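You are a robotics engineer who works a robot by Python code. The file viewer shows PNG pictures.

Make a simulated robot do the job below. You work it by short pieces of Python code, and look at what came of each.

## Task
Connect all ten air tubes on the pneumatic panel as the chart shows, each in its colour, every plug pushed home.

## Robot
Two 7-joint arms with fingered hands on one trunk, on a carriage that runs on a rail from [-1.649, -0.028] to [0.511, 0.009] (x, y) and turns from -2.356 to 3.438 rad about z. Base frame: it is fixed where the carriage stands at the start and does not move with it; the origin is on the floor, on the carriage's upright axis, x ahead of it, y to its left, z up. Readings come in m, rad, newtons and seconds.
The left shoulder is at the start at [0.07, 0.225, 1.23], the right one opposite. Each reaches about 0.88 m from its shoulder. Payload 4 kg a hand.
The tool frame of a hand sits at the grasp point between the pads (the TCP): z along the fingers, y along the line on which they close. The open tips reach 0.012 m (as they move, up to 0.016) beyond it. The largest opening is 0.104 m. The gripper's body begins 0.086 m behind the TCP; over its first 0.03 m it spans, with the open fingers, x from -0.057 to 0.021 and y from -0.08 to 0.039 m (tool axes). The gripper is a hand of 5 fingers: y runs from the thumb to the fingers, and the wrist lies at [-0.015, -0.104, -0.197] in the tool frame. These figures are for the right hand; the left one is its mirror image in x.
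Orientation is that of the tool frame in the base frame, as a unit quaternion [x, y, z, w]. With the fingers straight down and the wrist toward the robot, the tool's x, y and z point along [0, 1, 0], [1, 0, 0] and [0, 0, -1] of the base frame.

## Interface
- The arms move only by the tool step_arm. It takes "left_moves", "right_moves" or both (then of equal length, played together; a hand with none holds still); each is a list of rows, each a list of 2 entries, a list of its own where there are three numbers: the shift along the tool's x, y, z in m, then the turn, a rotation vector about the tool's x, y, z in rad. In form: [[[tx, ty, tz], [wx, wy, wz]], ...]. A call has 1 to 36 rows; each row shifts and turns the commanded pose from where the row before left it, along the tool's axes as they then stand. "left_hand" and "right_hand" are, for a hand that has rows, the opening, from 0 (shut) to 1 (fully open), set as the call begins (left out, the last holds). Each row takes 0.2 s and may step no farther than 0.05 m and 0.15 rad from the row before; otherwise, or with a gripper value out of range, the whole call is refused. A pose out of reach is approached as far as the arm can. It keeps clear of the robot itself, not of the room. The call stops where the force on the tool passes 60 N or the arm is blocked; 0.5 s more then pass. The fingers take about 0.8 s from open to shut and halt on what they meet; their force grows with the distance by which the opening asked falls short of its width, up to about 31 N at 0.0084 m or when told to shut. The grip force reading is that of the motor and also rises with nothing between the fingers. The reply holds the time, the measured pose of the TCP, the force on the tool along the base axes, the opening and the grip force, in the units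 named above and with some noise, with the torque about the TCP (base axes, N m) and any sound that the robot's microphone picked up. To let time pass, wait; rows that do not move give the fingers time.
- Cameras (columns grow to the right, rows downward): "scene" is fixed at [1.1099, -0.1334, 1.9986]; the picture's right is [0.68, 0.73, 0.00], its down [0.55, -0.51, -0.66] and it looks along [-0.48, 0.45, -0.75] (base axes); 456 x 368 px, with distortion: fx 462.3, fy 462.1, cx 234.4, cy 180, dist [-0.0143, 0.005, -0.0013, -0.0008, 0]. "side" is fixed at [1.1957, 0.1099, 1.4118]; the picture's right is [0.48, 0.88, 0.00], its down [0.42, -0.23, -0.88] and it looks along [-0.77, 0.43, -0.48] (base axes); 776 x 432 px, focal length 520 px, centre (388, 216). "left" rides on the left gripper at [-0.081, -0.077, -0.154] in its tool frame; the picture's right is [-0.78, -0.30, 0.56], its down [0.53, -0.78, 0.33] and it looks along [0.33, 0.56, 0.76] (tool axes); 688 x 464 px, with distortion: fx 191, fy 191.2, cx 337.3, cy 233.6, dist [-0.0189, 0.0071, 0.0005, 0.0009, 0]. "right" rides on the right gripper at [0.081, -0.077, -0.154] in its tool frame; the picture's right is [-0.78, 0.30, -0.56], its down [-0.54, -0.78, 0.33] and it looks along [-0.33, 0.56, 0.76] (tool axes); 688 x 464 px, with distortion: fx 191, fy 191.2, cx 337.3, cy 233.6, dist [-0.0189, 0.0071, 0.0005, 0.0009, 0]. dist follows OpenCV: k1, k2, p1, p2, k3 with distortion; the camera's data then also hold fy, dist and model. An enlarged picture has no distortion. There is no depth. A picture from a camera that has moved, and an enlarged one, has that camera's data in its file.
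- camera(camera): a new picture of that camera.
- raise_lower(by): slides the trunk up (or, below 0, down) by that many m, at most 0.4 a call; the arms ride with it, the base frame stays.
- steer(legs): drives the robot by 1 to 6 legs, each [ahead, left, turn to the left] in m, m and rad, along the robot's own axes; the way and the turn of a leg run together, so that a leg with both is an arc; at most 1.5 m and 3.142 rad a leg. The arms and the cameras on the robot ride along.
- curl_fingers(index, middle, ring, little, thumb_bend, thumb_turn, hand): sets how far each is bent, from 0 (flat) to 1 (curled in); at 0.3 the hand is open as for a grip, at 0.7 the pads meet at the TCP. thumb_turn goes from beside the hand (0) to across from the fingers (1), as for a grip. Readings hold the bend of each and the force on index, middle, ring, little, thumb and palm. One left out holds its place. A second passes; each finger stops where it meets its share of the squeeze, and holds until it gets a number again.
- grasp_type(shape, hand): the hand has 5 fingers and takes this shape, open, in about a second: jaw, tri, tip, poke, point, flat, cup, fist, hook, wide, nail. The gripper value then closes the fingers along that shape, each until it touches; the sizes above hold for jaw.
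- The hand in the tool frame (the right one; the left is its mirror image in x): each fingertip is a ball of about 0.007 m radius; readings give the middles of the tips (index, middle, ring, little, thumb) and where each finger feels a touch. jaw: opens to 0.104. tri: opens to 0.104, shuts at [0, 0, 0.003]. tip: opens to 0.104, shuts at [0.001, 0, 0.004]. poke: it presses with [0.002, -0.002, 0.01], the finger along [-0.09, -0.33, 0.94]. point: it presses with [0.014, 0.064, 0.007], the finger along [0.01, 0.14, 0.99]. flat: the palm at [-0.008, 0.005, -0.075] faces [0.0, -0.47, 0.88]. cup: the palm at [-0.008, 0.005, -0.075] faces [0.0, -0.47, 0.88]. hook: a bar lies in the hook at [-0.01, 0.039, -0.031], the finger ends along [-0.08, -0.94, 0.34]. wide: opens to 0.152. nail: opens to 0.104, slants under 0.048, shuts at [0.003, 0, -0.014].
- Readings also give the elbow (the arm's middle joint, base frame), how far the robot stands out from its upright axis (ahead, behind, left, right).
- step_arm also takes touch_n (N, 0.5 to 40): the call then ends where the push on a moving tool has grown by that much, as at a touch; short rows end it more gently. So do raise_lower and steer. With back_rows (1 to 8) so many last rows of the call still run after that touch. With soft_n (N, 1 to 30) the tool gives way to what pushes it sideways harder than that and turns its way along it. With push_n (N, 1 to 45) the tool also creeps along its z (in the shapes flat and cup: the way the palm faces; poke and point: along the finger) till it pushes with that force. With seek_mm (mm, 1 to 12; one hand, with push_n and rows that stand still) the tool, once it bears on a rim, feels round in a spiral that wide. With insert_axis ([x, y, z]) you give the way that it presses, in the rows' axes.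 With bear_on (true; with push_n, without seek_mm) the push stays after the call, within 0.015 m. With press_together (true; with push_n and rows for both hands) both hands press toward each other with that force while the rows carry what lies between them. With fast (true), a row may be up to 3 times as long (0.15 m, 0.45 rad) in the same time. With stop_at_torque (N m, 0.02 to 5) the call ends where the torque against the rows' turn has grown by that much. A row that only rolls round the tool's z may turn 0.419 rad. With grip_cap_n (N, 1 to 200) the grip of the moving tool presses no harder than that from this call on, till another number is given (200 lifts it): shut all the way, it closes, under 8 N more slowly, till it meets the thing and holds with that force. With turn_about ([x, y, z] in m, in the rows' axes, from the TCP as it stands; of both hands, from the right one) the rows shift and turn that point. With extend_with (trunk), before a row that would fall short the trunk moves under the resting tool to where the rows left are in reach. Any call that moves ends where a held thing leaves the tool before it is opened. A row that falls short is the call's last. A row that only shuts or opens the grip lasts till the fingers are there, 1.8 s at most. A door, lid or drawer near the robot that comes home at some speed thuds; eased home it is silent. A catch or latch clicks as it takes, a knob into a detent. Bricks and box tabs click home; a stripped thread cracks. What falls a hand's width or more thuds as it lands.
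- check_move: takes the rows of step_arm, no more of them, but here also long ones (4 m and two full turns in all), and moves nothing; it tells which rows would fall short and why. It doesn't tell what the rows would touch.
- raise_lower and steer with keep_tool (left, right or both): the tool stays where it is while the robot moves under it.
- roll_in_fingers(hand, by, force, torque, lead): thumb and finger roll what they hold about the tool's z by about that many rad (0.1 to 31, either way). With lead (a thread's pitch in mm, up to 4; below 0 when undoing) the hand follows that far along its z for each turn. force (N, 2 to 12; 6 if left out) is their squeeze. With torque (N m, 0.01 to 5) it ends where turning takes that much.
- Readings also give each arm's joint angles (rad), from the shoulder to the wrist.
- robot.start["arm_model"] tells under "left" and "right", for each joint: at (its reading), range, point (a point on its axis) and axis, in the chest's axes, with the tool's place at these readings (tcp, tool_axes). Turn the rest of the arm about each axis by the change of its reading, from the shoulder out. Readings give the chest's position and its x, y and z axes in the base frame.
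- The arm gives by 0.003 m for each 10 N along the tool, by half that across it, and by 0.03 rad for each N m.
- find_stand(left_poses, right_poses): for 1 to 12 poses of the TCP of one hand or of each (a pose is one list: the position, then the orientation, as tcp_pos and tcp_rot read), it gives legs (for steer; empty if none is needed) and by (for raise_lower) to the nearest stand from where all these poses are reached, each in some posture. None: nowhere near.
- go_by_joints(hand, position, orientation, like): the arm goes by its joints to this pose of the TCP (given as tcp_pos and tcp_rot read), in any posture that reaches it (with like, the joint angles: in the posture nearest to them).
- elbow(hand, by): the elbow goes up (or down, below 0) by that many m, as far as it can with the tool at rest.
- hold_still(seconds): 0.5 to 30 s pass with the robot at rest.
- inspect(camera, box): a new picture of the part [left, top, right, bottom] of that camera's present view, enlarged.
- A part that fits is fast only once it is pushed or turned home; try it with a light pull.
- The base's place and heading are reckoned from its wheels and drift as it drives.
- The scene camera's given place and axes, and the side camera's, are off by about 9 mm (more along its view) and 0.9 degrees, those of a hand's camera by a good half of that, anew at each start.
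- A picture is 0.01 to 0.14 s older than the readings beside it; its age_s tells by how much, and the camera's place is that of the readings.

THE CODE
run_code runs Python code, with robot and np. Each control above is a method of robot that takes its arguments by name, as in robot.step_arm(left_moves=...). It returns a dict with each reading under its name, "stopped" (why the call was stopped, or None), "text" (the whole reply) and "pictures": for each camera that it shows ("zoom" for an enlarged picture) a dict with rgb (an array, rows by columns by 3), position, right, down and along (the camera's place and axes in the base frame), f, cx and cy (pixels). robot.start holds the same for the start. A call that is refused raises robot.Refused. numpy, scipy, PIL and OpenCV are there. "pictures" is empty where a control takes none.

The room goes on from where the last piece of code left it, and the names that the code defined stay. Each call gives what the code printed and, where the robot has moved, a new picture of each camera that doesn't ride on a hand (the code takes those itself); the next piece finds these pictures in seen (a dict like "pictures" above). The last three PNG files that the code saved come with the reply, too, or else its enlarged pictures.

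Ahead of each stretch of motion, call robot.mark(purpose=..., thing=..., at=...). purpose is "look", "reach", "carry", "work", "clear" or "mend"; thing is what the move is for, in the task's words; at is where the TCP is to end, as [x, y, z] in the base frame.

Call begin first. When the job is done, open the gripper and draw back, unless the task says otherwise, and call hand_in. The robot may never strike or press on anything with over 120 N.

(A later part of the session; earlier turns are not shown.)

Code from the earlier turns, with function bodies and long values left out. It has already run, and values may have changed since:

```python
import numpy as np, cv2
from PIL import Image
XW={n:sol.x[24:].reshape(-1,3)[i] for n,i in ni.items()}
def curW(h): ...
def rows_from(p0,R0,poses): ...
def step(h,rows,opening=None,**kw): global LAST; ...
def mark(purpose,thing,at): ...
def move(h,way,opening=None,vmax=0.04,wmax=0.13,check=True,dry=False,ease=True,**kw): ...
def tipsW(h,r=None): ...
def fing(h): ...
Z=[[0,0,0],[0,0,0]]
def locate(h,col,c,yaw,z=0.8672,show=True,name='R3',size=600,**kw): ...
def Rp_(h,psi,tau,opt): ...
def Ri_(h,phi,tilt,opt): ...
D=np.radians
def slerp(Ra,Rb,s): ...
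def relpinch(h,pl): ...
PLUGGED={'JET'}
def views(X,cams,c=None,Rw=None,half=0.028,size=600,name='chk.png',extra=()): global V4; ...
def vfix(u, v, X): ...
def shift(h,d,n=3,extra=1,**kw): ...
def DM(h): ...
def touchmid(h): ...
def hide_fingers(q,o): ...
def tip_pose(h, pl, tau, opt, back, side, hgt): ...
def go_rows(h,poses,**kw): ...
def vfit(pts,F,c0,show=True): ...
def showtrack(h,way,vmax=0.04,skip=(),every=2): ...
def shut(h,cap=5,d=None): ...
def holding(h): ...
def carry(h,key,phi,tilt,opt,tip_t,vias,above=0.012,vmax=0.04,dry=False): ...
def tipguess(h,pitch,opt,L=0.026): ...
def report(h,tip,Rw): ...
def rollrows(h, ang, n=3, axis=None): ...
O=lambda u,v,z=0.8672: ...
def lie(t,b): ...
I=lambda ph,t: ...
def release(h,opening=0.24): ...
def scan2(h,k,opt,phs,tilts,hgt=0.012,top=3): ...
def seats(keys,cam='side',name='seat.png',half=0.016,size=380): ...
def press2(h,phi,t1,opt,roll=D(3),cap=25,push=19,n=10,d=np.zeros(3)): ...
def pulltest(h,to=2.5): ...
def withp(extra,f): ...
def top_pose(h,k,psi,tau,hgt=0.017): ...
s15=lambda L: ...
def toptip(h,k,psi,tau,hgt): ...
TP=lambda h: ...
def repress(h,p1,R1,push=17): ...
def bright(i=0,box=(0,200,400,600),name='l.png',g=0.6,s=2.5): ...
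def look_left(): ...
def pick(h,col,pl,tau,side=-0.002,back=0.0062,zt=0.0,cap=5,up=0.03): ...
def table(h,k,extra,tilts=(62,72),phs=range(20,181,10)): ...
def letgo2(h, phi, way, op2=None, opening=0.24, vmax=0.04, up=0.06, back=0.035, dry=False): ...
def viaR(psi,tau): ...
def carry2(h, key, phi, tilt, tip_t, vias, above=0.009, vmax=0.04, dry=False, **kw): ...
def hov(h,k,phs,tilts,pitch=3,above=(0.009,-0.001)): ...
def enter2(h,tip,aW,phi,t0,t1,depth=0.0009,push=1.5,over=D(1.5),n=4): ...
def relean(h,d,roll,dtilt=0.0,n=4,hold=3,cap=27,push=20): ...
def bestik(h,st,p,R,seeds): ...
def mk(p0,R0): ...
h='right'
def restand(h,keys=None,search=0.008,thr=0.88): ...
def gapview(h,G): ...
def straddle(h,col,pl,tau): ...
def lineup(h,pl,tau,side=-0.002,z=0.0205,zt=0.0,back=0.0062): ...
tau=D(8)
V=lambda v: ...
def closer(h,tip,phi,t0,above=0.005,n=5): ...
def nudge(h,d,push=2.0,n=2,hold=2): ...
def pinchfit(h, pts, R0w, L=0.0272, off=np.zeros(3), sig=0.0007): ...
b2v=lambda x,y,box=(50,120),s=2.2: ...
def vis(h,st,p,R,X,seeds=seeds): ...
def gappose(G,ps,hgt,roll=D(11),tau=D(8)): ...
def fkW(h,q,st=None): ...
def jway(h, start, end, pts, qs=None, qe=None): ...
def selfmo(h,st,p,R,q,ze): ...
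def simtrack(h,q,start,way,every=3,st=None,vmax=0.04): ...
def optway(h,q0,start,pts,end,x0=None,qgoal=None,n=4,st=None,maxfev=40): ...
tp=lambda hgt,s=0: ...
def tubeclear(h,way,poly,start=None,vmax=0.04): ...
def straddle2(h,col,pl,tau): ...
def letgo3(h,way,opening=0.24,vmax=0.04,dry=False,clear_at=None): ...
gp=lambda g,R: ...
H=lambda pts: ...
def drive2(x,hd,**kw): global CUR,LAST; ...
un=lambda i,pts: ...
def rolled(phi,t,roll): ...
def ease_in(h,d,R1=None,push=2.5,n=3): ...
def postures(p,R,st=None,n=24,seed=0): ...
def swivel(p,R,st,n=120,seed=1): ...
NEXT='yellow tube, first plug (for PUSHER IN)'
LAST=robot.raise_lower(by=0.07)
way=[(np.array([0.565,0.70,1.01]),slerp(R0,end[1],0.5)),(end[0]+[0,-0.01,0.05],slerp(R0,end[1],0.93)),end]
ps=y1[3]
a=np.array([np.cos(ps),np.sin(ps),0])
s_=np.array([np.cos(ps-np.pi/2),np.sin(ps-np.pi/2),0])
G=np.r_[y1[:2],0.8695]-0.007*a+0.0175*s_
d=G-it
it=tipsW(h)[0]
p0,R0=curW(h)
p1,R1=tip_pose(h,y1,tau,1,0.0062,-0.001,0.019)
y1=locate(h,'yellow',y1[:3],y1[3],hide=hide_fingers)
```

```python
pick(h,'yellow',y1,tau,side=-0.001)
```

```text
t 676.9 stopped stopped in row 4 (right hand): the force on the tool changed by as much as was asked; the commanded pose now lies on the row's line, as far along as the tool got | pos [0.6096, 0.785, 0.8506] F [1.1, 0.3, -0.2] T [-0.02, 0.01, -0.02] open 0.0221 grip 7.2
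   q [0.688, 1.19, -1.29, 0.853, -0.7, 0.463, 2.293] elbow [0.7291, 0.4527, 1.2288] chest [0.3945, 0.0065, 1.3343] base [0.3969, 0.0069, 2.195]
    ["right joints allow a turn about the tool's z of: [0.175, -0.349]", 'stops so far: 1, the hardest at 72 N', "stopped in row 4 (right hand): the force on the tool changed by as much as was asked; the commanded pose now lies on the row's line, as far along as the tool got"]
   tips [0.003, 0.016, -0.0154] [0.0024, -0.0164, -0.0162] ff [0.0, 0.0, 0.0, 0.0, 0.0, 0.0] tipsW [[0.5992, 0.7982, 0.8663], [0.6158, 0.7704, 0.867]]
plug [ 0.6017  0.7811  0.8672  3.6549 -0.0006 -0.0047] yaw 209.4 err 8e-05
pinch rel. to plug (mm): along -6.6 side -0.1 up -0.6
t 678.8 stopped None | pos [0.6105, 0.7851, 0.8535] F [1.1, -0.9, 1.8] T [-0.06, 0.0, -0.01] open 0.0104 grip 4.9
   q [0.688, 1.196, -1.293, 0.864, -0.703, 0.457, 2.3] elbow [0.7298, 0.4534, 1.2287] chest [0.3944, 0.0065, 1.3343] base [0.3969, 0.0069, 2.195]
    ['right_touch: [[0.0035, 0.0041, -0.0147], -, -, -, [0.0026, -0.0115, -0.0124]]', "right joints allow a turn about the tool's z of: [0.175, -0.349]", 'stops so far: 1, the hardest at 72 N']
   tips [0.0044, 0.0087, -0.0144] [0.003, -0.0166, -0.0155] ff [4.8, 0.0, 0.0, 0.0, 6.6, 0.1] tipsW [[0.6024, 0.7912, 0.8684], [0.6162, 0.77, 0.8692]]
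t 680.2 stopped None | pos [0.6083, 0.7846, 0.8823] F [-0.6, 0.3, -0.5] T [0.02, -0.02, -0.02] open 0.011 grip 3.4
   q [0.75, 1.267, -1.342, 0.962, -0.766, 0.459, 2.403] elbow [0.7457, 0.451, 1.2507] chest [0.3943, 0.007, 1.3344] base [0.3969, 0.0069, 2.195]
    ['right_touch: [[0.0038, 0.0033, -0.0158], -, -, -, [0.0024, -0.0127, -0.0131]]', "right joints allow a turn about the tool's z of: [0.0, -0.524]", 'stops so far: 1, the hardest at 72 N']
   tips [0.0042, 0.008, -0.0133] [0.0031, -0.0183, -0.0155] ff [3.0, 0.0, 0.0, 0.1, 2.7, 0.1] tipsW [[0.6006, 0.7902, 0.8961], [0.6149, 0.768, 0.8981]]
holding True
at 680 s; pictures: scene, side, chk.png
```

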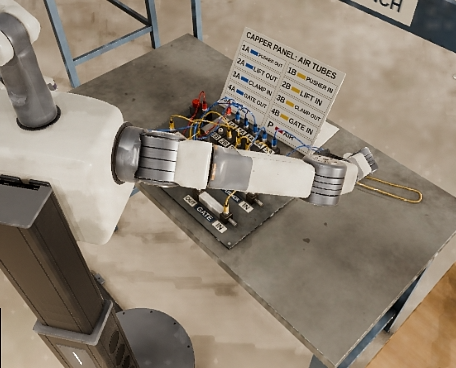

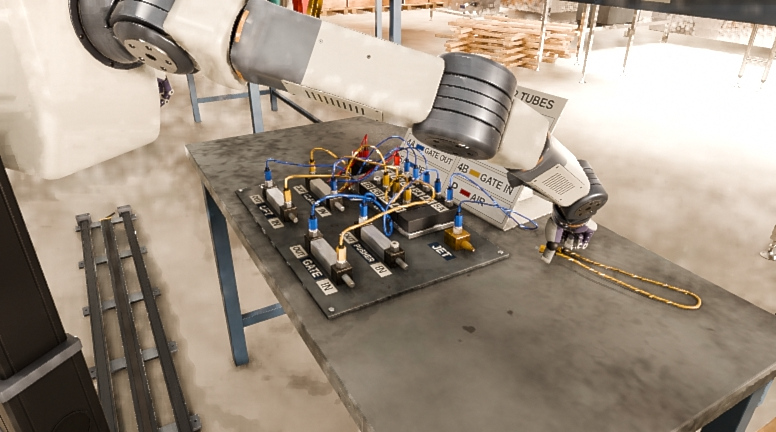

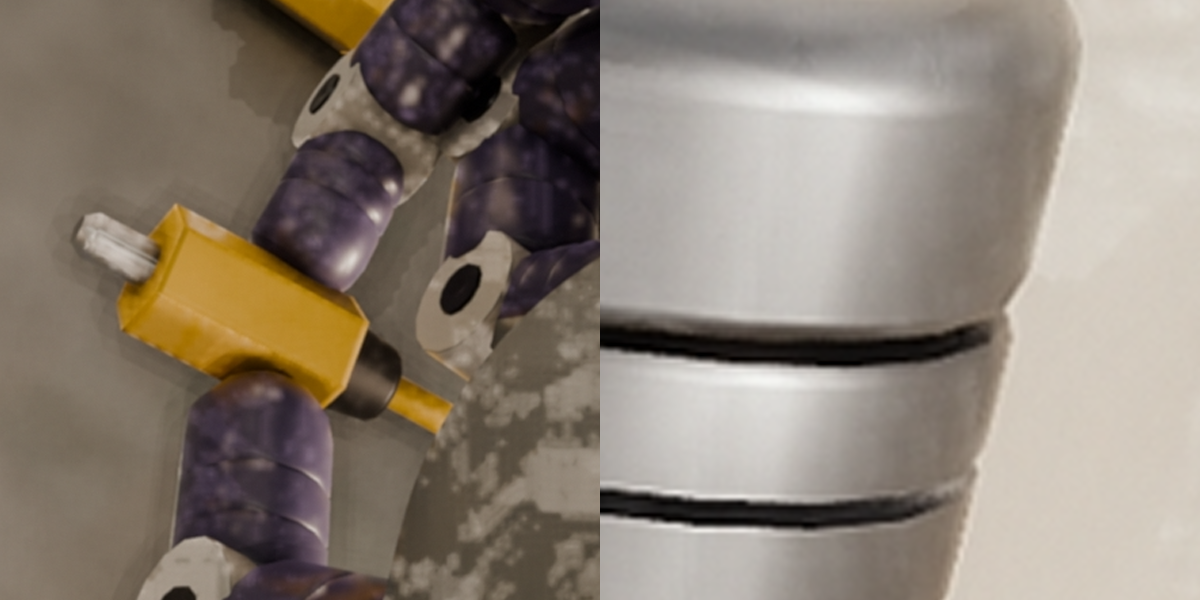

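```python
KEY='PUSHER_IN'; CARRY='yellow tube plug to port PUSHER IN'; print(XW[KEY],XW['GATE_IN'])
for ph in (140,160,175):
    print('phi',ph); e_=ph+180
    carry2(h,KEY,D(ph),D(64),tipguess(h,0,1),[(0.62,0.75,0.96,220,4),(0.62,0.64,1.01,210+(e_-210)*0.5,-20),(0.53,0.535,1.0,210+(e_-210)*0.9,-50)],vmax=0.045,dry=True)
```

```text
[0.4696 0.5227 0.914 ] [0.4715 0.4126 0.914 ]
phi 140
path clear (0.0254, 'i_tip', 'pPUSHER_IN', 20)
0 [0.61  0.777 0.902] (0.0488, 't_tip', 'table') [ 0.78  1.33 -1.36  1.05 -0.81  0.46  2.43] 0.0 0.57 [0.76 0.44 1.27]
2 [0.62  0.746 0.963] (0.1103, 't_tip', 'table') [ 0.8   1.53 -1.33  1.31 -0.92  0.51  2.41] 0.0 0.59 [0.79 0.42 1.31]
4 [0.62  0.713 0.987] (0.1328, 't_tip', 'table') [ 0.73  1.65 -1.29  1.49 -0.82  0.46  2.13] 0.0 0.87 [0.81 0.39 1.34]
6 [0.62  0.682 1.002] (0.1343, 'i_dip', 'pJET') [ 0.71  1.76 -1.3   1.63 -0.69  0.43  1.79] 0.0 0.81 [0.82 0.37 1.37]
8 [0.62  0.651 1.009] (0.1377, 'i_dip', 'pJET') [ 0.74  1.84 -1.38  1.75 -0.58  0.42  1.44] 0.0 0.73 [0.83 0.35 1.39]
10 [0.616 0.618 1.01 ] (0.1466, 'i_dip', 'pJET') [ 0.91  1.9  -1.58  1.84 -0.39  0.43  0.98] 0.0 0.66 [0.84 0.33 1.39]
12 [0.598 0.58  1.008] (0.1427, 'i_dip', 'PUSHER') [ 1.07  1.96 -1.79  1.93 -0.24  0.47  0.55] 0.0 0.58 [0.85 0.3  1.38]
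14 [0.568 0.548 1.005] (0.1193, 'i_dip', 'pPUSHER_IN') [ 1.16  1.97 -1.92  2.   -0.15  0.51  0.19] 0.0 0.52 [0.86 0.3  1.37]
16 [0.53  0.535 1.   ] (0.0966, 'i_dip', 'pPUSHER_IN') [ 1.18  1.89 -1.98  2.   -0.07  0.56 -0.11] 0.0 0.52 [0.85 0.32 1.36]
18 [0.45  0.536 0.979] (0.0614, 'i_tip', 'pPUSHER_IN') [ 1.25  1.65 -2.14  1.93  0.31  0.59 -0.65] 0.0 0.42 [0.82 0.38 1.33]
20 [0.447 0.536 0.943] (0.0254, 'i_tip', 'pPUSHER_IN') [ 1.01  1.53 -2.03  1.81  0.49  0.69 -0.89] 0.0 0.54 [0.8  0.41 1.31]
21 rows; check: every row is in reach
right fingertips at the last pose, as now bent (base frame): [[0.455, 0.521, 0.943], [0.487, 0.51, 0.973], [0.487, 0.512, 0.99], [0.487, 0.513, 1.004], [0.472, 0.54, 0.945]]
phi 160
path clear (0.0254, 'i_tip', 'pPUSHER_IN', 23)
0 [0.61  0.777 0.901] (0.0481, 't_tip', 'table') [ 0.78  1.33 -1.36  1.05 -0.81  0.46  2.43] 0.0 0.57 [0.76 0.45 1.27]
2 [0.62  0.747 0.962] (0.1092, 't_tip', 'table') [ 0.8   1.52 -1.33  1.3  -0.91  0.51  2.41] 0.0 0.59 [0.79 0.42 1.31]
4 [0.62  0.719 0.983] (0.129, 't_tip', 'table') [ 0.73  1.63 -1.28  1.44 -0.78  0.5   2.1 ] 0.0 0.91 [0.81 0.4  1.34]
6 [0.62  0.693 0.997] (0.1345, 'i_dip', 'pJET') [ 0.7   1.71 -1.28  1.54 -0.63  0.51  1.76] 0.0 0.86 [0.82 0.38 1.36]
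8 [0.62  0.668 1.006] (0.1357, 'i_dip', 'pJET') [ 0.7   1.77 -1.31  1.63 -0.53  0.54  1.44] 0.0 0.79 [0.83 0.37 1.38]
10 [0.62  0.644 1.01 ] (0.1416, 'm_pip', 'pJET') [ 0.72  1.83 -1.35  1.7  -0.47  0.58  1.15] 0.0 0.74 [0.83 0.36 1.39]
12 [0.615 0.616 1.01 ] (0.1511, 'm_pip', 'pJET') [ 0.8   1.86 -1.5   1.74 -0.29  0.64  0.74] 0.0 0.7 [0.84 0.34 1.39]
14 [0.599 0.586 1.008] (0.1464, 'i_dip', 'PUSHER') [ 0.85  1.88 -1.6   1.78 -0.17  0.72  0.39] 0.0 0.68 [0.84 0.34 1.39]
16 [0.574 0.559 1.006] (0.1284, 'i_dip', 'pPUSHER_IN') [ 0.84  1.87 -1.63  1.82 -0.12  0.79  0.1 ] 0.0 0.7 [0.84 0.34 1.39]
18 [0.543 0.539 1.002] (0.108, 'i_dip', 'pPUSHER_IN') [ 0.8   1.81 -1.61  1.83 -0.12  0.84 -0.12] 0.0 0.68 [0.83 0.36 1.38]
20 [0.482 0.53  0.992] (0.0763, 'i_tip', 'pPUSHER_IN') [ 0.75  1.67 -1.56  1.8  -0.09  0.88 -0.31] 0.0 0.71 [0.82 0.39 1.34]
22 [0.444 0.527 0.958] (0.0403, 'i_tip', 'pPUSHER_IN') [ 0.66  1.49 -1.51  1.67 -0.05  0.95 -0.49] 0.0 0.85 [0.79 0.42 1.3 ]
23 [0.444 0.527 0.943] (0.0254, 'i_tip', 'pPUSHER_IN') [ 0.61  1.46 -1.48  1.62 -0.04  0.96 -0.52] 0.0 0.89 [0.79 0.42 1.29]
24 rows; check: every row is in reach
right fingertips at the last pose, as now bent (base frame): [[0.457, 0.515, 0.944], [0.49, 0.516, 0.973], [0.489, 0.518, 0.99], [0.49, 0.519, 1.004], [0.466, 0.539, 0.945]]
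phi 175
path clear (0.0254, 'i_tip', 'pPUSHER_IN', 24)
0 [0.61  0.777 0.902] (0.0488, 't_tip', 'table') [ 0.78  1.34 -1.36  1.06 -0.81  0.46  2.43] 0.0 0.57 [0.76 0.44 1.27]
2 [0.62  0.746 0.963] (0.1098, 't_tip', 'table') [ 0.8   1.53 -1.33  1.3  -0.9   0.51  2.4 ] 0.0 0.61 [0.79 0.42 1.31]
4 [0.62  0.719 0.982] (0.1286, 't_tip', 'table') [ 0.73  1.62 -1.28  1.42 -0.74  0.52  2.04] 0.0 0.95 [0.81 0.4  1.34]
6 [0.62  0.695 0.996] (0.1345, 'i_dip', 'pJET') [ 0.7   1.69 -1.27  1.5  -0.59  0.56  1.69] 0.0 0.87 [0.82 0.39 1.36]
8 [0.62  0.673 1.005] (0.1357, 'i_dip', 'pJET') [ 0.69  1.75 -1.29  1.57 -0.5   0.62  1.38] 0.0 0.82 [0.82 0.38 1.37]
10 [0.62 0.65 1.01] (0.1412, 'm_pip', 'pJET') [ 0.68  1.79 -1.31  1.62 -0.46  0.68  1.11] 0.0 0.78 [0.83 0.37 1.38]
12 [0.618 0.626 1.01 ] (0.1503, 'm_pip', 'pJET') [ 0.71  1.82 -1.38  1.65 -0.34  0.76  0.76] 0.0 0.75 [0.83 0.36 1.39]
14 [0.606 0.599 1.009] (0.1517, 't_tip', 'table') [ 0.73  1.83 -1.45  1.66 -0.23  0.87  0.43] 0.0 0.74 [0.83 0.36 1.39]
16 [0.586 0.573 1.007] (0.1389, 'i_dip', 'PUSHER') [ 0.71  1.81 -1.47  1.68 -0.19  0.96  0.17] 0.0 0.76 [0.83 0.36 1.38]
18 [0.558 0.55  1.004] (0.121, 'i_dip', 'pPUSHER_IN') [ 0.67  1.77 -1.44  1.7  -0.22  1.03 -0.04] 0.0 0.8 [0.82 0.37 1.37]
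20 [0.523 0.533 0.999] (0.0989, 'i_tip', 'pPUSHER_IN') [ 0.63  1.69 -1.38  1.69 -0.27  1.1  -0.19] 0.0 0.82 [0.82 0.39 1.35]
22 [0.447 0.521 0.979] (0.0611, 'i_tip', 'pPUSHER_IN') [ 0.6   1.47 -1.31  1.61 -0.31  1.16 -0.3 ] 0.0 0.85 [0.79 0.42 1.29]
24 [0.444 0.52  0.943] (0.0254, 'i_tip', 'pPUSHER_IN') [ 0.53  1.37 -1.28  1.48 -0.32  1.21 -0.4 ] 0.0 0.79 [0.77 0.43 1.26]
25 rows; check: every row is in reach
right fingertips at the last pose, as now bent (base frame): [[0.459, 0.511, 0.943], [0.491, 0.52, 0.973], [0.49, 0.523, 0.99], [0.49, 0.523, 1.004], [0.462, 0.537, 0.945]]
at 680 s; pictures: scene, side
```

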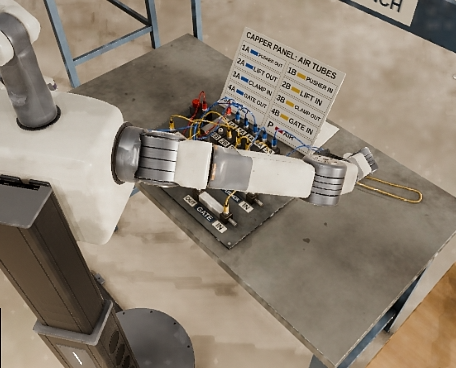

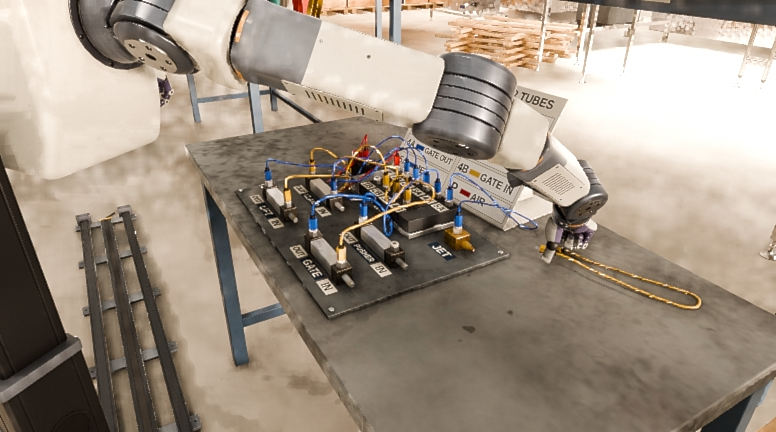

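```python
PHI=D(175); mark('carry',CARRY,XW[KEY]+[0,0,0.01]-Ri_(h,PHI,D(64),1)@tipguess(h,0,1))
shift(h,[0.003,-0.004,0.006],n=2,extra=0,opening=0,grip_cap_n=8); fing(h); assert holding(h)
carry2(h,KEY,PHI,D(64),tipguess(h,0,1),[(0.63,0.745,0.94,222,3),(0.635,0.64,0.99,282,-20),(0.54,0.535,0.995,340,-50)],vmax=0.04,above=0.010)
views(XW[KEY]+[0,0,0.012],[h,'side','scene'],half=0.026)
bright(0,box=(50,120,600,520),s=2.2,g=0.7)
```

```text
t 681.0 stopped None | pos [0.6115, 0.7805, 0.8875] F [0.3, 0.3, 0.2] T [0.01, -0.01, -0.04] open 0.01 grip 4.3
   q [0.75, 1.295, -1.346, 0.998, -0.771, 0.454, 2.417] elbow [0.7509, 0.4463, 1.2574] chest [0.3944, 0.0069, 1.3344] base [0.3969, 0.0069, 2.195]
    ['right_touch: [[0.0041, 0.0039, -0.0146], -, -, -, [0.0018, -0.0113, -0.0126]]', "right joints allow a turn about the tool's z of: [0.0, -0.524]", 'stops so far: 1, the hardest at 72 N']
   tips [0.0042, 0.008, -0.0133] [0.0017, -0.0179, -0.0153] ff [3.4, 0.0, 0.1, 0.1, 3.5, 0.0] tipsW [[0.6038, 0.7861, 0.9013], [0.6191, 0.765, 0.9029]]
path clear (0.0263, 'i_tip', 'pPUSHER_IN', 24)
t 686.5 stopped None | pos [0.4466, 0.522, 0.9428] F [0.0, 0.1, -0.2] T [-0.01, 0.01, 0.01] open 0.0088 grip 3.4
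   q [0.902, 1.37, -1.73, 1.475, -0.215, 1.196, -0.483] elbow [0.7643, 0.4429, 1.278] chest [0.3942, 0.007, 1.3347] base [0.3969, 0.0069, 2.195]
    ['right_touch: [[0.0039, 0.0043, -0.0155], -, -, -, [0.0033, -0.0104, -0.0137]]', "right joints allow a turn about the tool's z of: [3.84, -1.745]", 'stops so far: 1, the hardest at 72 N']
   tips [0.004, 0.0085, -0.0129] [0.0035, -0.0162, -0.0147] ff [4.1, 0.1, 0.0, 0.1, 4.1, 0.0] tipsW [[0.4581, 0.5117, 0.9448], [0.4616, 0.5362, 0.9462]]
holding True
at 687 s; pictures: scene, side, chk.png, l.png
```

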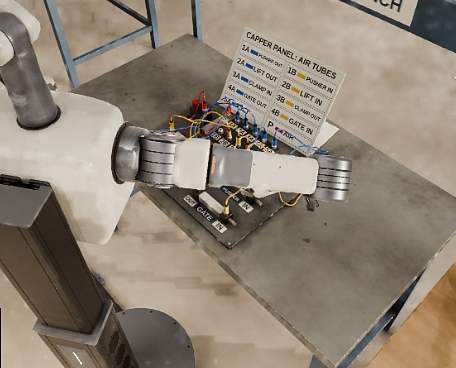

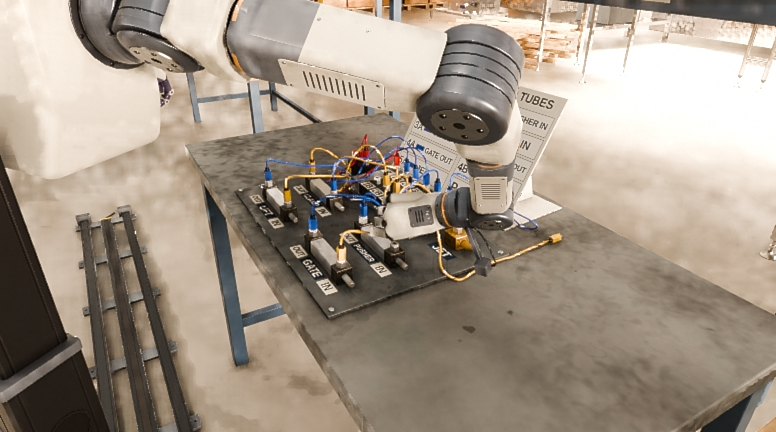

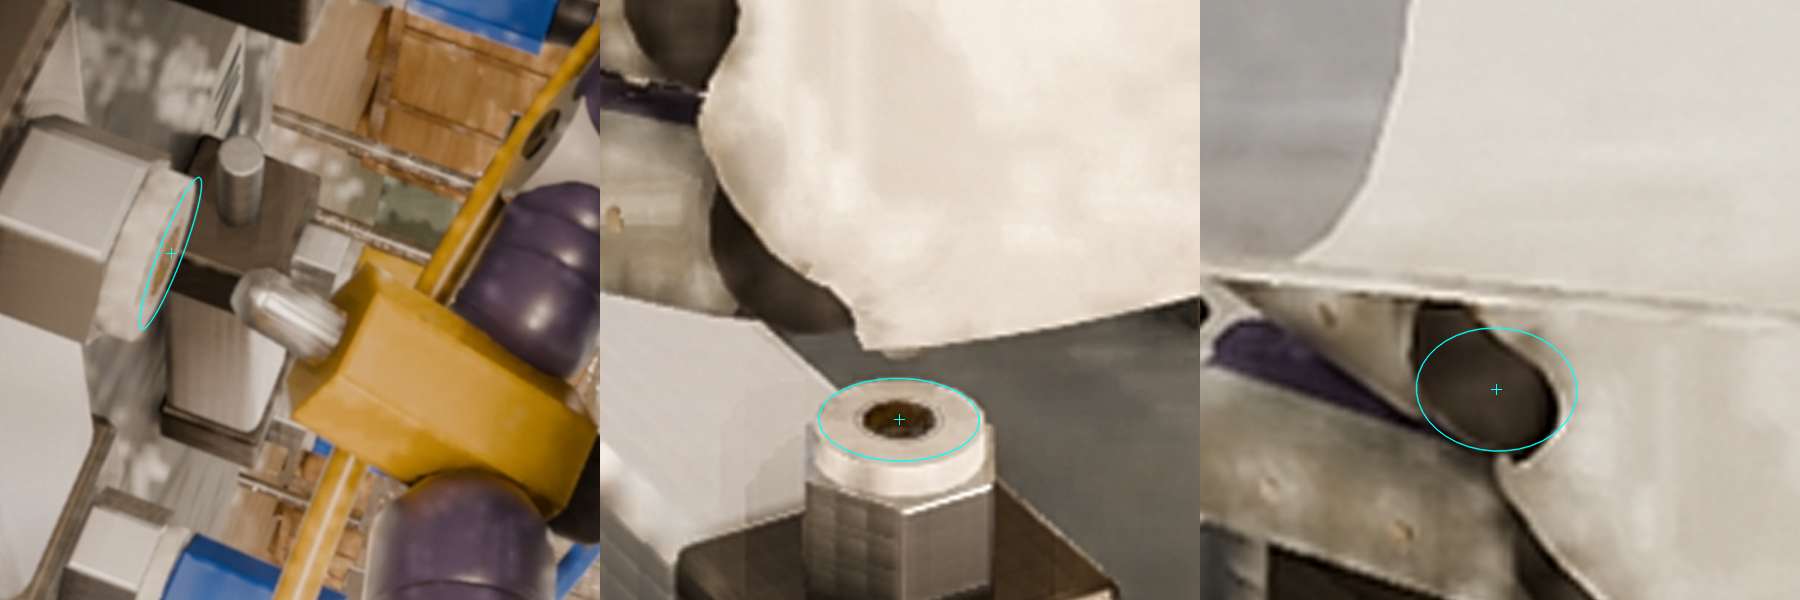

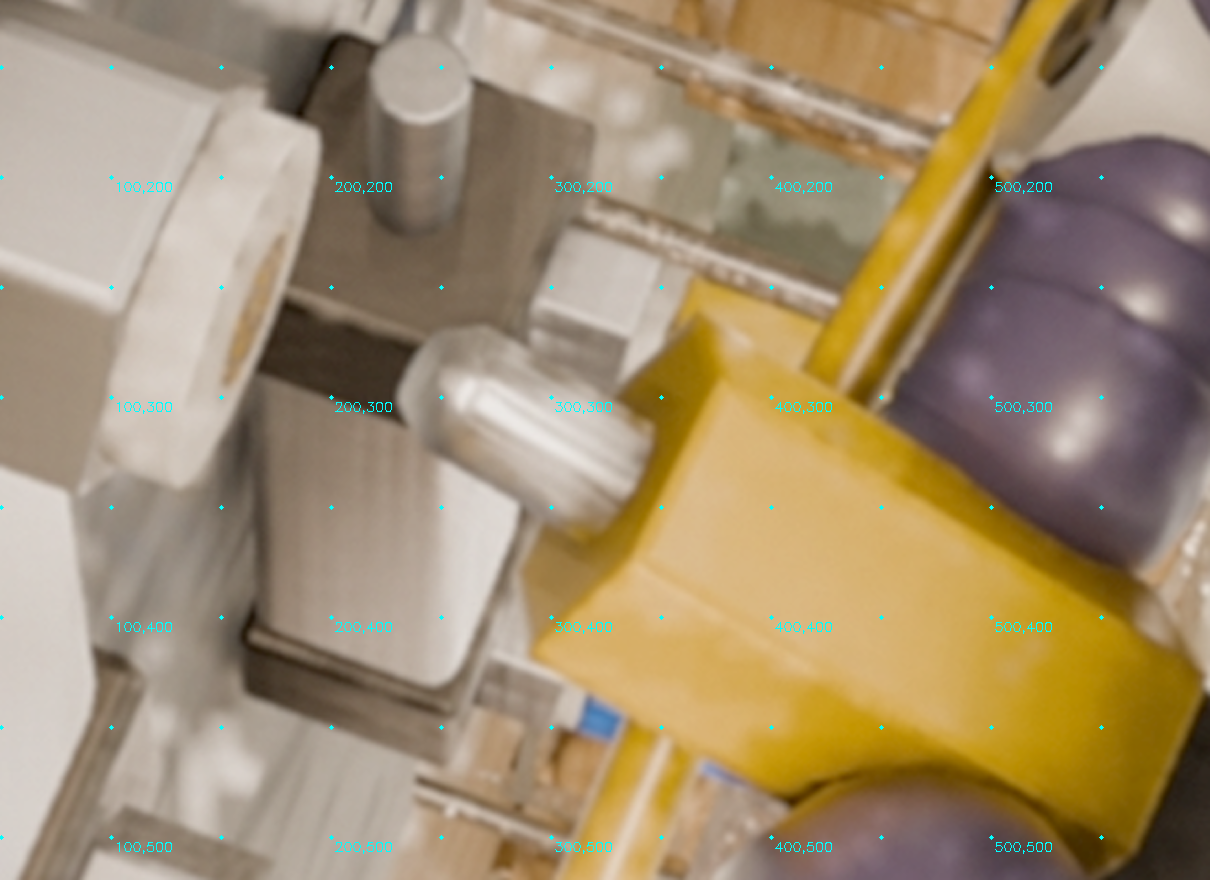

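```python
vfix(*b2v(253,308),XW[KEY]); vfix(899,419.5,XW[KEY])
p,R=curW(h)
pts=[('tip',*b2v(421,378)),('tip',902,350)]+[('front',*b2v(*u)) for u in [(706,318),(722,375),(640,560),(534,652),(524,572),(622,388)]]+[('rear',*b2v(1202,680)),('rear',*b2v(1132,860))]
cW,Rw,tip=vfit(pts,R@Rp_(h,0,D(3),1).T,p+R@tipguess(h,3,1,0.005)); report(h,tip,Rw)
print(((p+R@touchmid(h)-XW[KEY])*1000).round(1))
```

```text
res [[0.2, -0.6], [-0.1, 0.0], [0.2, -0.7], [0.2, 0.2], [-0.4, 0.2], [-0.3, 0.3], [-0.2, -0.1], [-0.5, 0.4], [0.7, -0.1], [0.1, 0.0]]
tip-port [ 0.4 -0.2  7.2] a [ 0.358 -0.051 -0.932] lean 21.2
L 0.0265 pinch off axis [-0.0001 -0.0008  0.    ] a_t [0.996 0.026 0.084] pitch 4.8 corner in tool [ 0.   -0.96  0.27]
[-9.2  0.4 32. ]
at 687 s; pictures: chk.png
```

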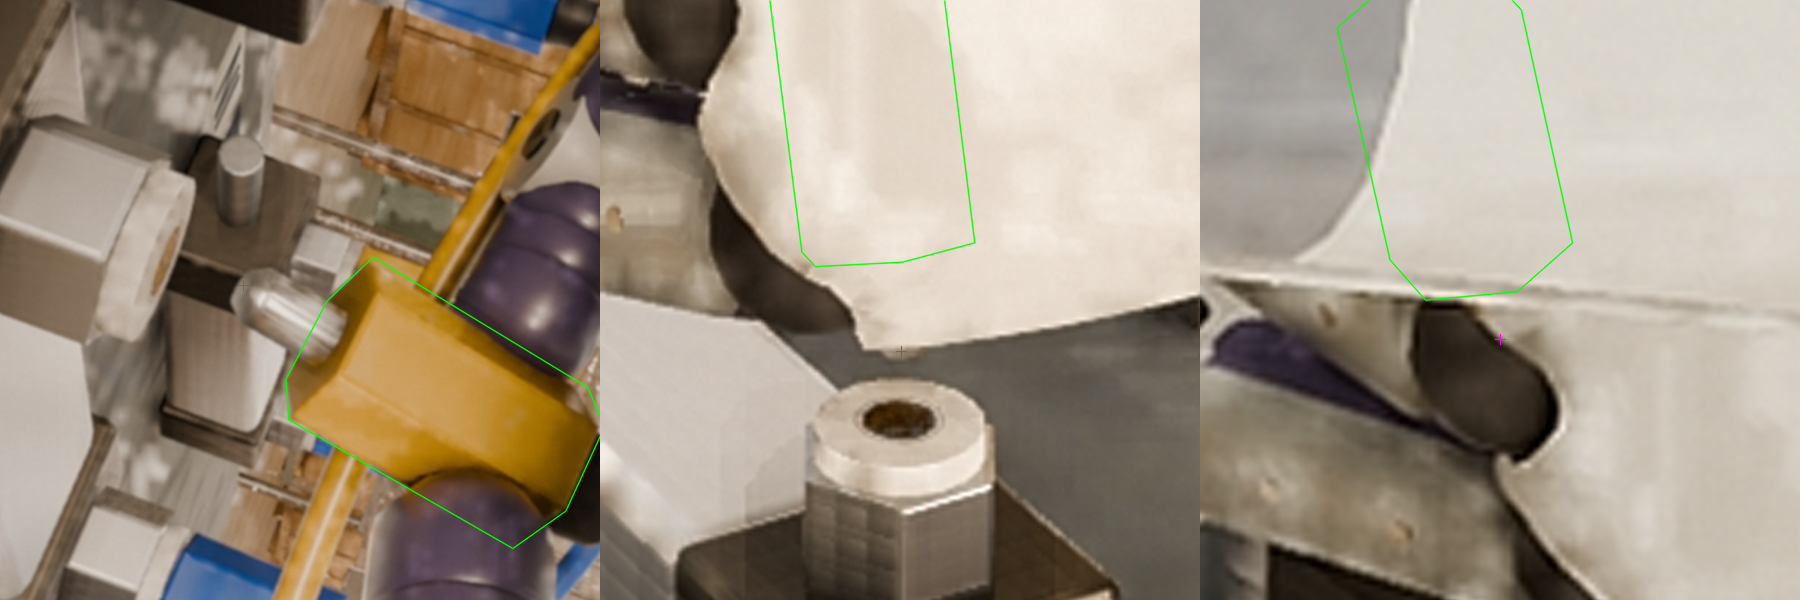

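```python
Rt=curW(h)[1].T@Rw
mark('carry',CARRY,curW(h)[0]+[0.004,0,-0.007])
tt=closer(h,tip,PHI,D(73),above=-0.0003); fing(h)
views(XW[KEY]+[0,0,0.006],[h],half=0.018)
p,R=curW(h); print(((p+R@touchmid(h)-XW[KEY])*1000).round(1),((p+R@tt-XW[KEY])*1000).round(1),(R@Rt)[:,0])
```

```text
clear (0.0242, 'cam', 'table')
t 687.9 stopped None | pos [0.4495, 0.5228, 0.9407] F [-0.3, 0.7, -0.2] T [0.0, -0.02, -0.01] open 0.0088 grip 3.5
   q [0.813, 1.318, -1.712, 1.368, -0.079, 1.311, -0.688] elbow [0.7548, 0.4428, 1.2613] chest [0.3944, 0.0069, 1.3347] base [0.3969, 0.0069, 2.195]
    ['right_touch: [[0.004, 0.0042, -0.0144], -, -, -, [0.0032, -0.0107, -0.0131]]', "right joints allow a turn about the tool's z of: [4.189, -1.571]", 'stops so far: 1, the hardest at 72 N']
   tips [0.004, 0.0085, -0.0129] [0.0035, -0.0162, -0.0147] ff [4.1, 0.0, 0.0, 0.1, 4.0, 0.0] tipsW [[0.4612, 0.5125, 0.9407], [0.4648, 0.537, 0.9416]]
[-6.7  1.5 27.3] [-0.4  0.8  1.6] [ 0.2079 -0.0459 -0.9771]
at 688 s; pictures: scene, side, chk.png
```

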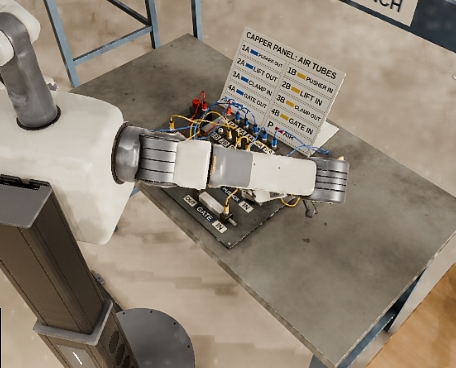

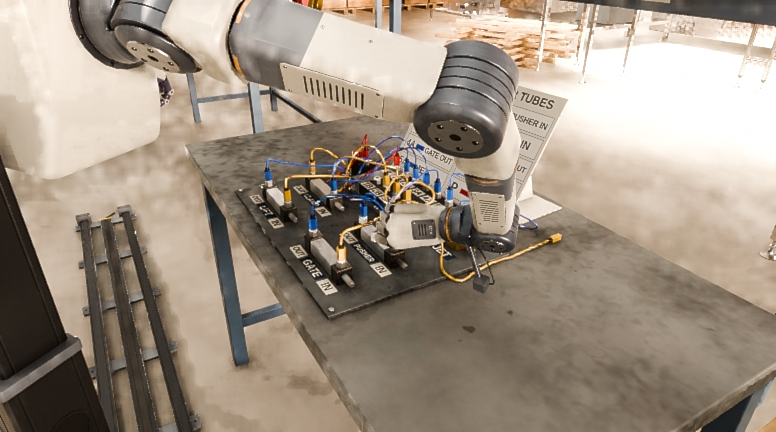

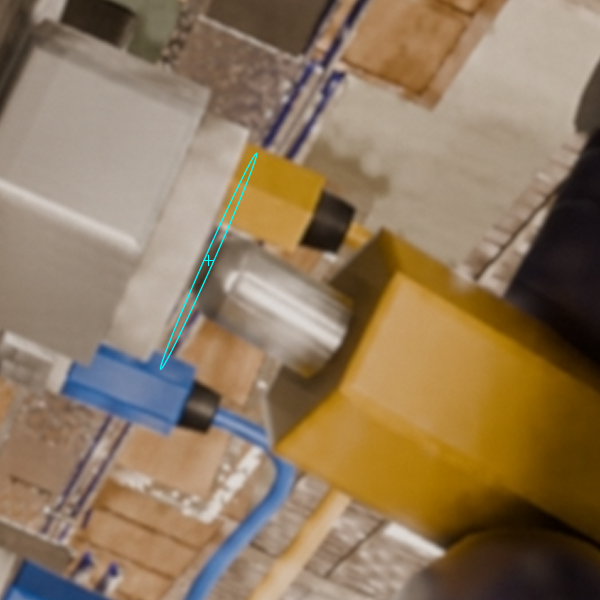

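```python
mark('work','plug into port '+KEY,curW(h)[0]+[0.005,0,-0.013])
R0=curW(h)[1]; rw=lambda d:[[float(v) for v in R0.T@np.array(d)],[0,0,0]]
step(h,[rw([0.0007,-0.0009,-0.0006]),rw([0,0,-0.0015]),rw([0.0003,0,-0.0015]),Z]); fing(h)
views(XW[KEY]+[0,0,0.006],[h],half=0.018)
p,R=curW(h); print(((p+R@touchmid(h)-XW[KEY])*1000).round(1),((p+R@tt-XW[KEY])*1000).round(1),(R@Rt)[:,0])
```

```text
t 689.3 stopped None | pos [0.4516, 0.5217, 0.9372] F [-1.0, -0.1, 2.4] T [0.0, -0.03, 0.01] open 0.0065 grip 8.2
   q [0.806, 1.312, -1.712, 1.361, -0.077, 1.312, -0.696] elbow [0.7527, 0.4455, 1.2613] chest [0.3942, 0.0065, 1.3347] base [0.3969, 0.0069, 2.195]
    ['right_touch: [[0.0049, 0.0052, -0.0141], -, -, -, [0.0025, -0.0102, -0.0128]]', "right joints allow a turn about the tool's z of: [4.189, -1.571]", 'stops so far: 1, the hardest at 72 N']
   tips [0.0039, 0.0088, -0.0132] [0.0031, -0.0147, -0.0154] ff [8.2, 0.1, 0.1, 0.0, 8.5, 0.0] tipsW [[0.4635, 0.5111, 0.9373], [0.4674, 0.5343, 0.9387]]
[-5.  -0.4 23.6] [ 1.7 -0.3 -1.9] [ 0.2079 -0.0446 -0.9771]
at 689 s; pictures: scene, side, chk.png
```

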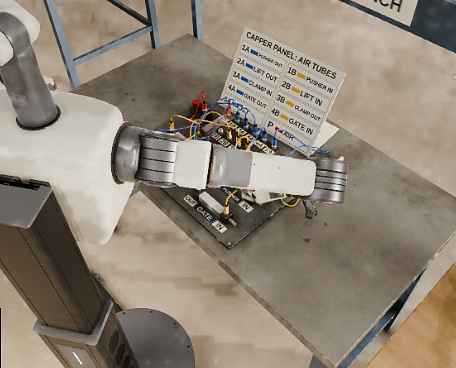

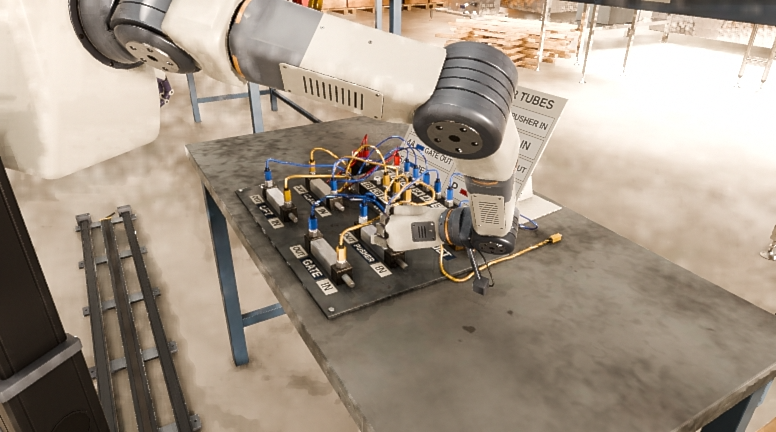

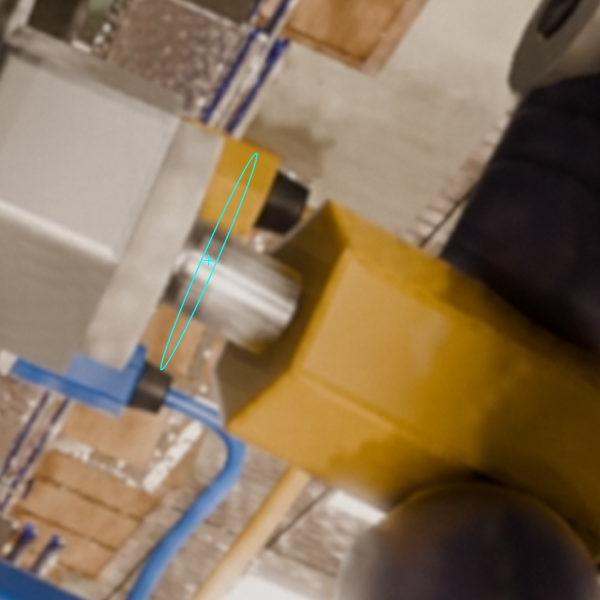

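```python
ease_in(h,[0.0045,-0.0004,0],push=3.0,n=4)
```

```text
t 690.5 stopped None | pos [0.4544, 0.5222, 0.9358] F [-1.1, -0.4, 4.0] T [-0.01, -0.03, 0.0] open 0.0059 grip 7.8
   q [0.801, 1.318, -1.712, 1.356, -0.077, 1.321, -0.702] elbow [0.7553, 0.4451, 1.2626] chest [0.394, 0.0064, 1.3347] base [0.3969, 0.0069, 2.195]
    ['right_touch: [[0.004, 0.0048, -0.0141], -, -, -, [0.0027, -0.0089, -0.013]]', "right joints allow a turn about the tool's z of: [4.189, -1.571]", 'stops so far: 1, the hardest at 72 N']
   tips [0.0039, 0.0088, -0.0132] [0.0031, -0.0147, -0.0154] ff [9.5, 0.0, 0.0, 0.0, 9.5, 0.0] tipsW [[0.4663, 0.5116, 0.9359], [0.4702, 0.5348, 0.9373]]
[-2.2 -0.3 22.6]
at 691 s; pictures: scene, side, chk.png
```

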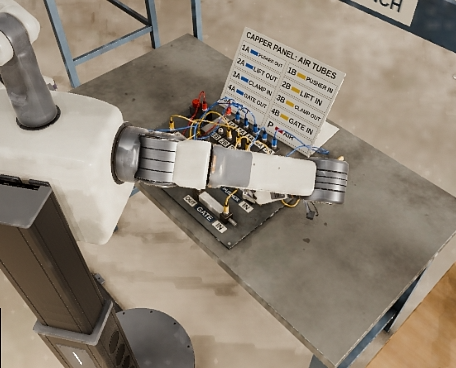

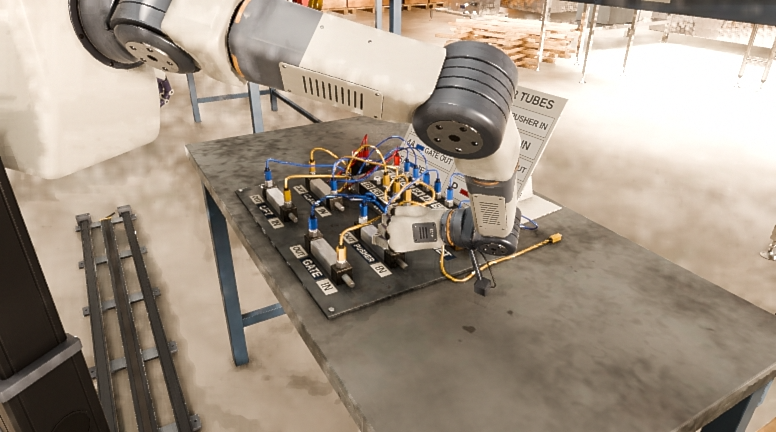

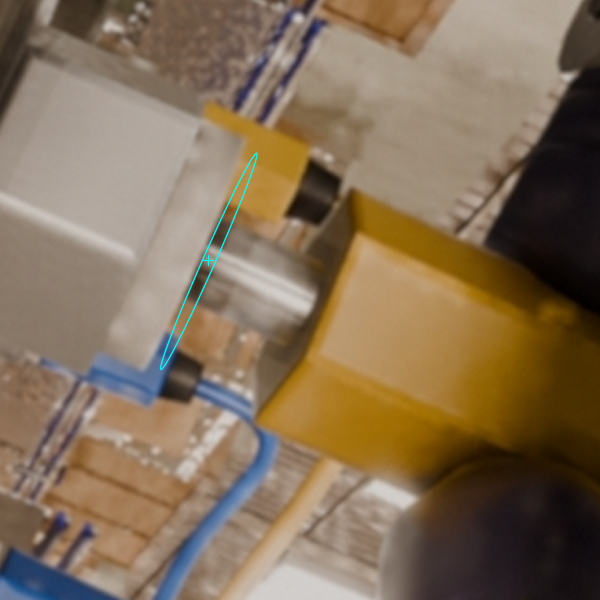

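```python
ok=press2(h,PHI,D(71),1,roll=D(4),d=np.array([0.0034,0.0004,0])); print(ok,[l for l in LAST['text'].split('\n') if 'heard' in l])
views(XW[KEY]+[0,0,0.008],[h],half=0.02)
```

```text
clear at home (0.0104, 'cam', 'table')
t 692.7 stopped None | pos [0.4546, 0.5212, 0.9262] F [-0.8, 0.3, 17.6] T [-0.05, -0.2, -0.01] open 0.0045 grip 25.1
   q [0.787, 1.274, -1.716, 1.283, -0.065, 1.381, -0.653] elbow [0.749, 0.4488, 1.2519] chest [0.3943, 0.0045, 1.3353] base [0.3969, 0.0069, 2.195]
    ['right_touch: [[0.0036, 0.0049, -0.013], -, -, -, [0.0005, -0.0096, -0.0139]]', "right joints allow a turn about the tool's z of: [4.189, -1.745]", 'heard: snap', 'stops so far: 1, the hardest at 72 N']
   tips [0.0043, 0.0073, -0.013] [0.0011, -0.0131, -0.0148] ff [25.0, 0.0, 0.0, 0.0, 25.5, 0.1] tipsW [[0.4666, 0.5121, 0.9267], [0.469, 0.5326, 0.9289]]
moved [ 0.2 -1.  -9.6]
True ['heard: snap']
at 693 s; pictures: scene, side, chk.png
```

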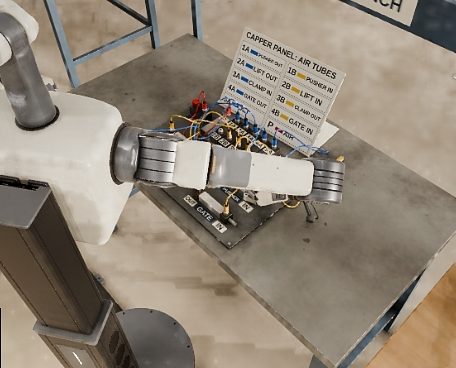

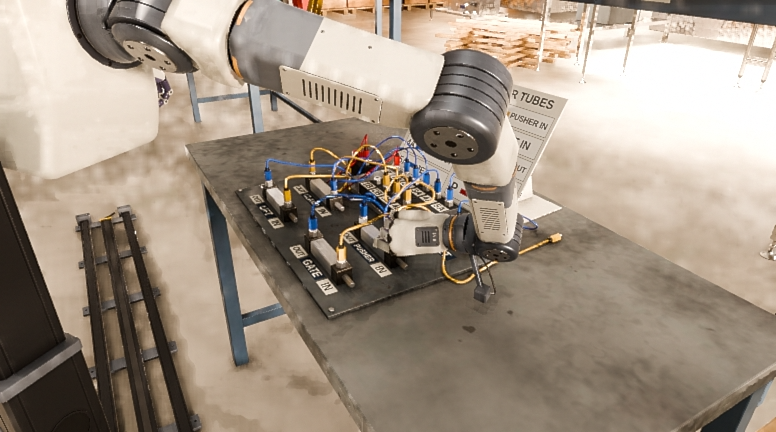

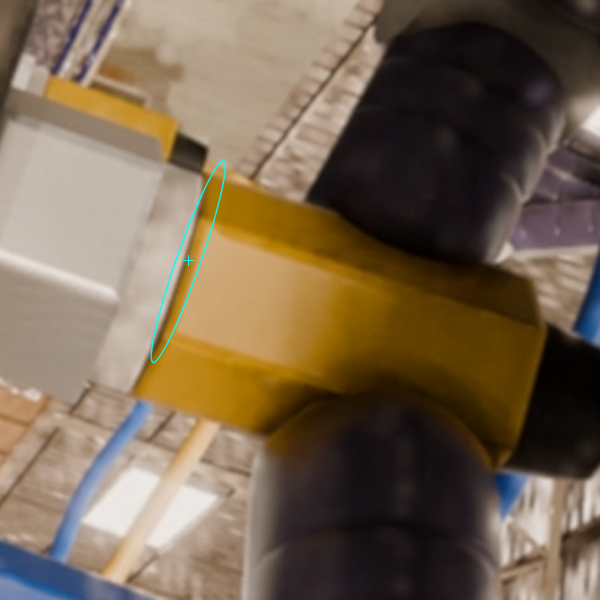

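```python
pulltest(h,3); PLUGGED.add(KEY)
views(XW[KEY]+[0,0,0.008],[h],half=0.02,name='c1.png')
views(np.array([0.57,0.68,0.89]),['side','scene'],half=0.17,size=800,name='c3.png')
im=robot.camera(camera=h)['pictures'][h]['rgb']; Image.fromarray(cv2.resize(im,None,fx=1.6,fy=1.6,interpolation=cv2.INTER_CUBIC)).save('c2.png')
```

```text
t 693.8 stopped None | pos [0.4565, 0.5207, 0.9308] F [-3.4, -0.1, -4.0] T [0.08, 0.09, -0.01] open 0.0034 grip 25.9
   q [0.792, 1.29, -1.71, 1.307, -0.073, 1.37, -0.642] elbow [0.7502, 0.4462, 1.252] chest [0.3941, 0.0072, 1.3351] base [0.3969, 0.0069, 2.195]
    ['right_touch: [[0.0048, 0.0032, -0.0127], -, -, -, [0.0044, -0.0093, -0.0132]]', "right joints allow a turn about the tool's z of: [4.189, -1.745]", 'stops so far: 1, the hardest at 72 N']
moved [ 1.9 -0.5  4.6]
at 694 s; pictures: scene, side, c1.png, c3.png, c2.png
```

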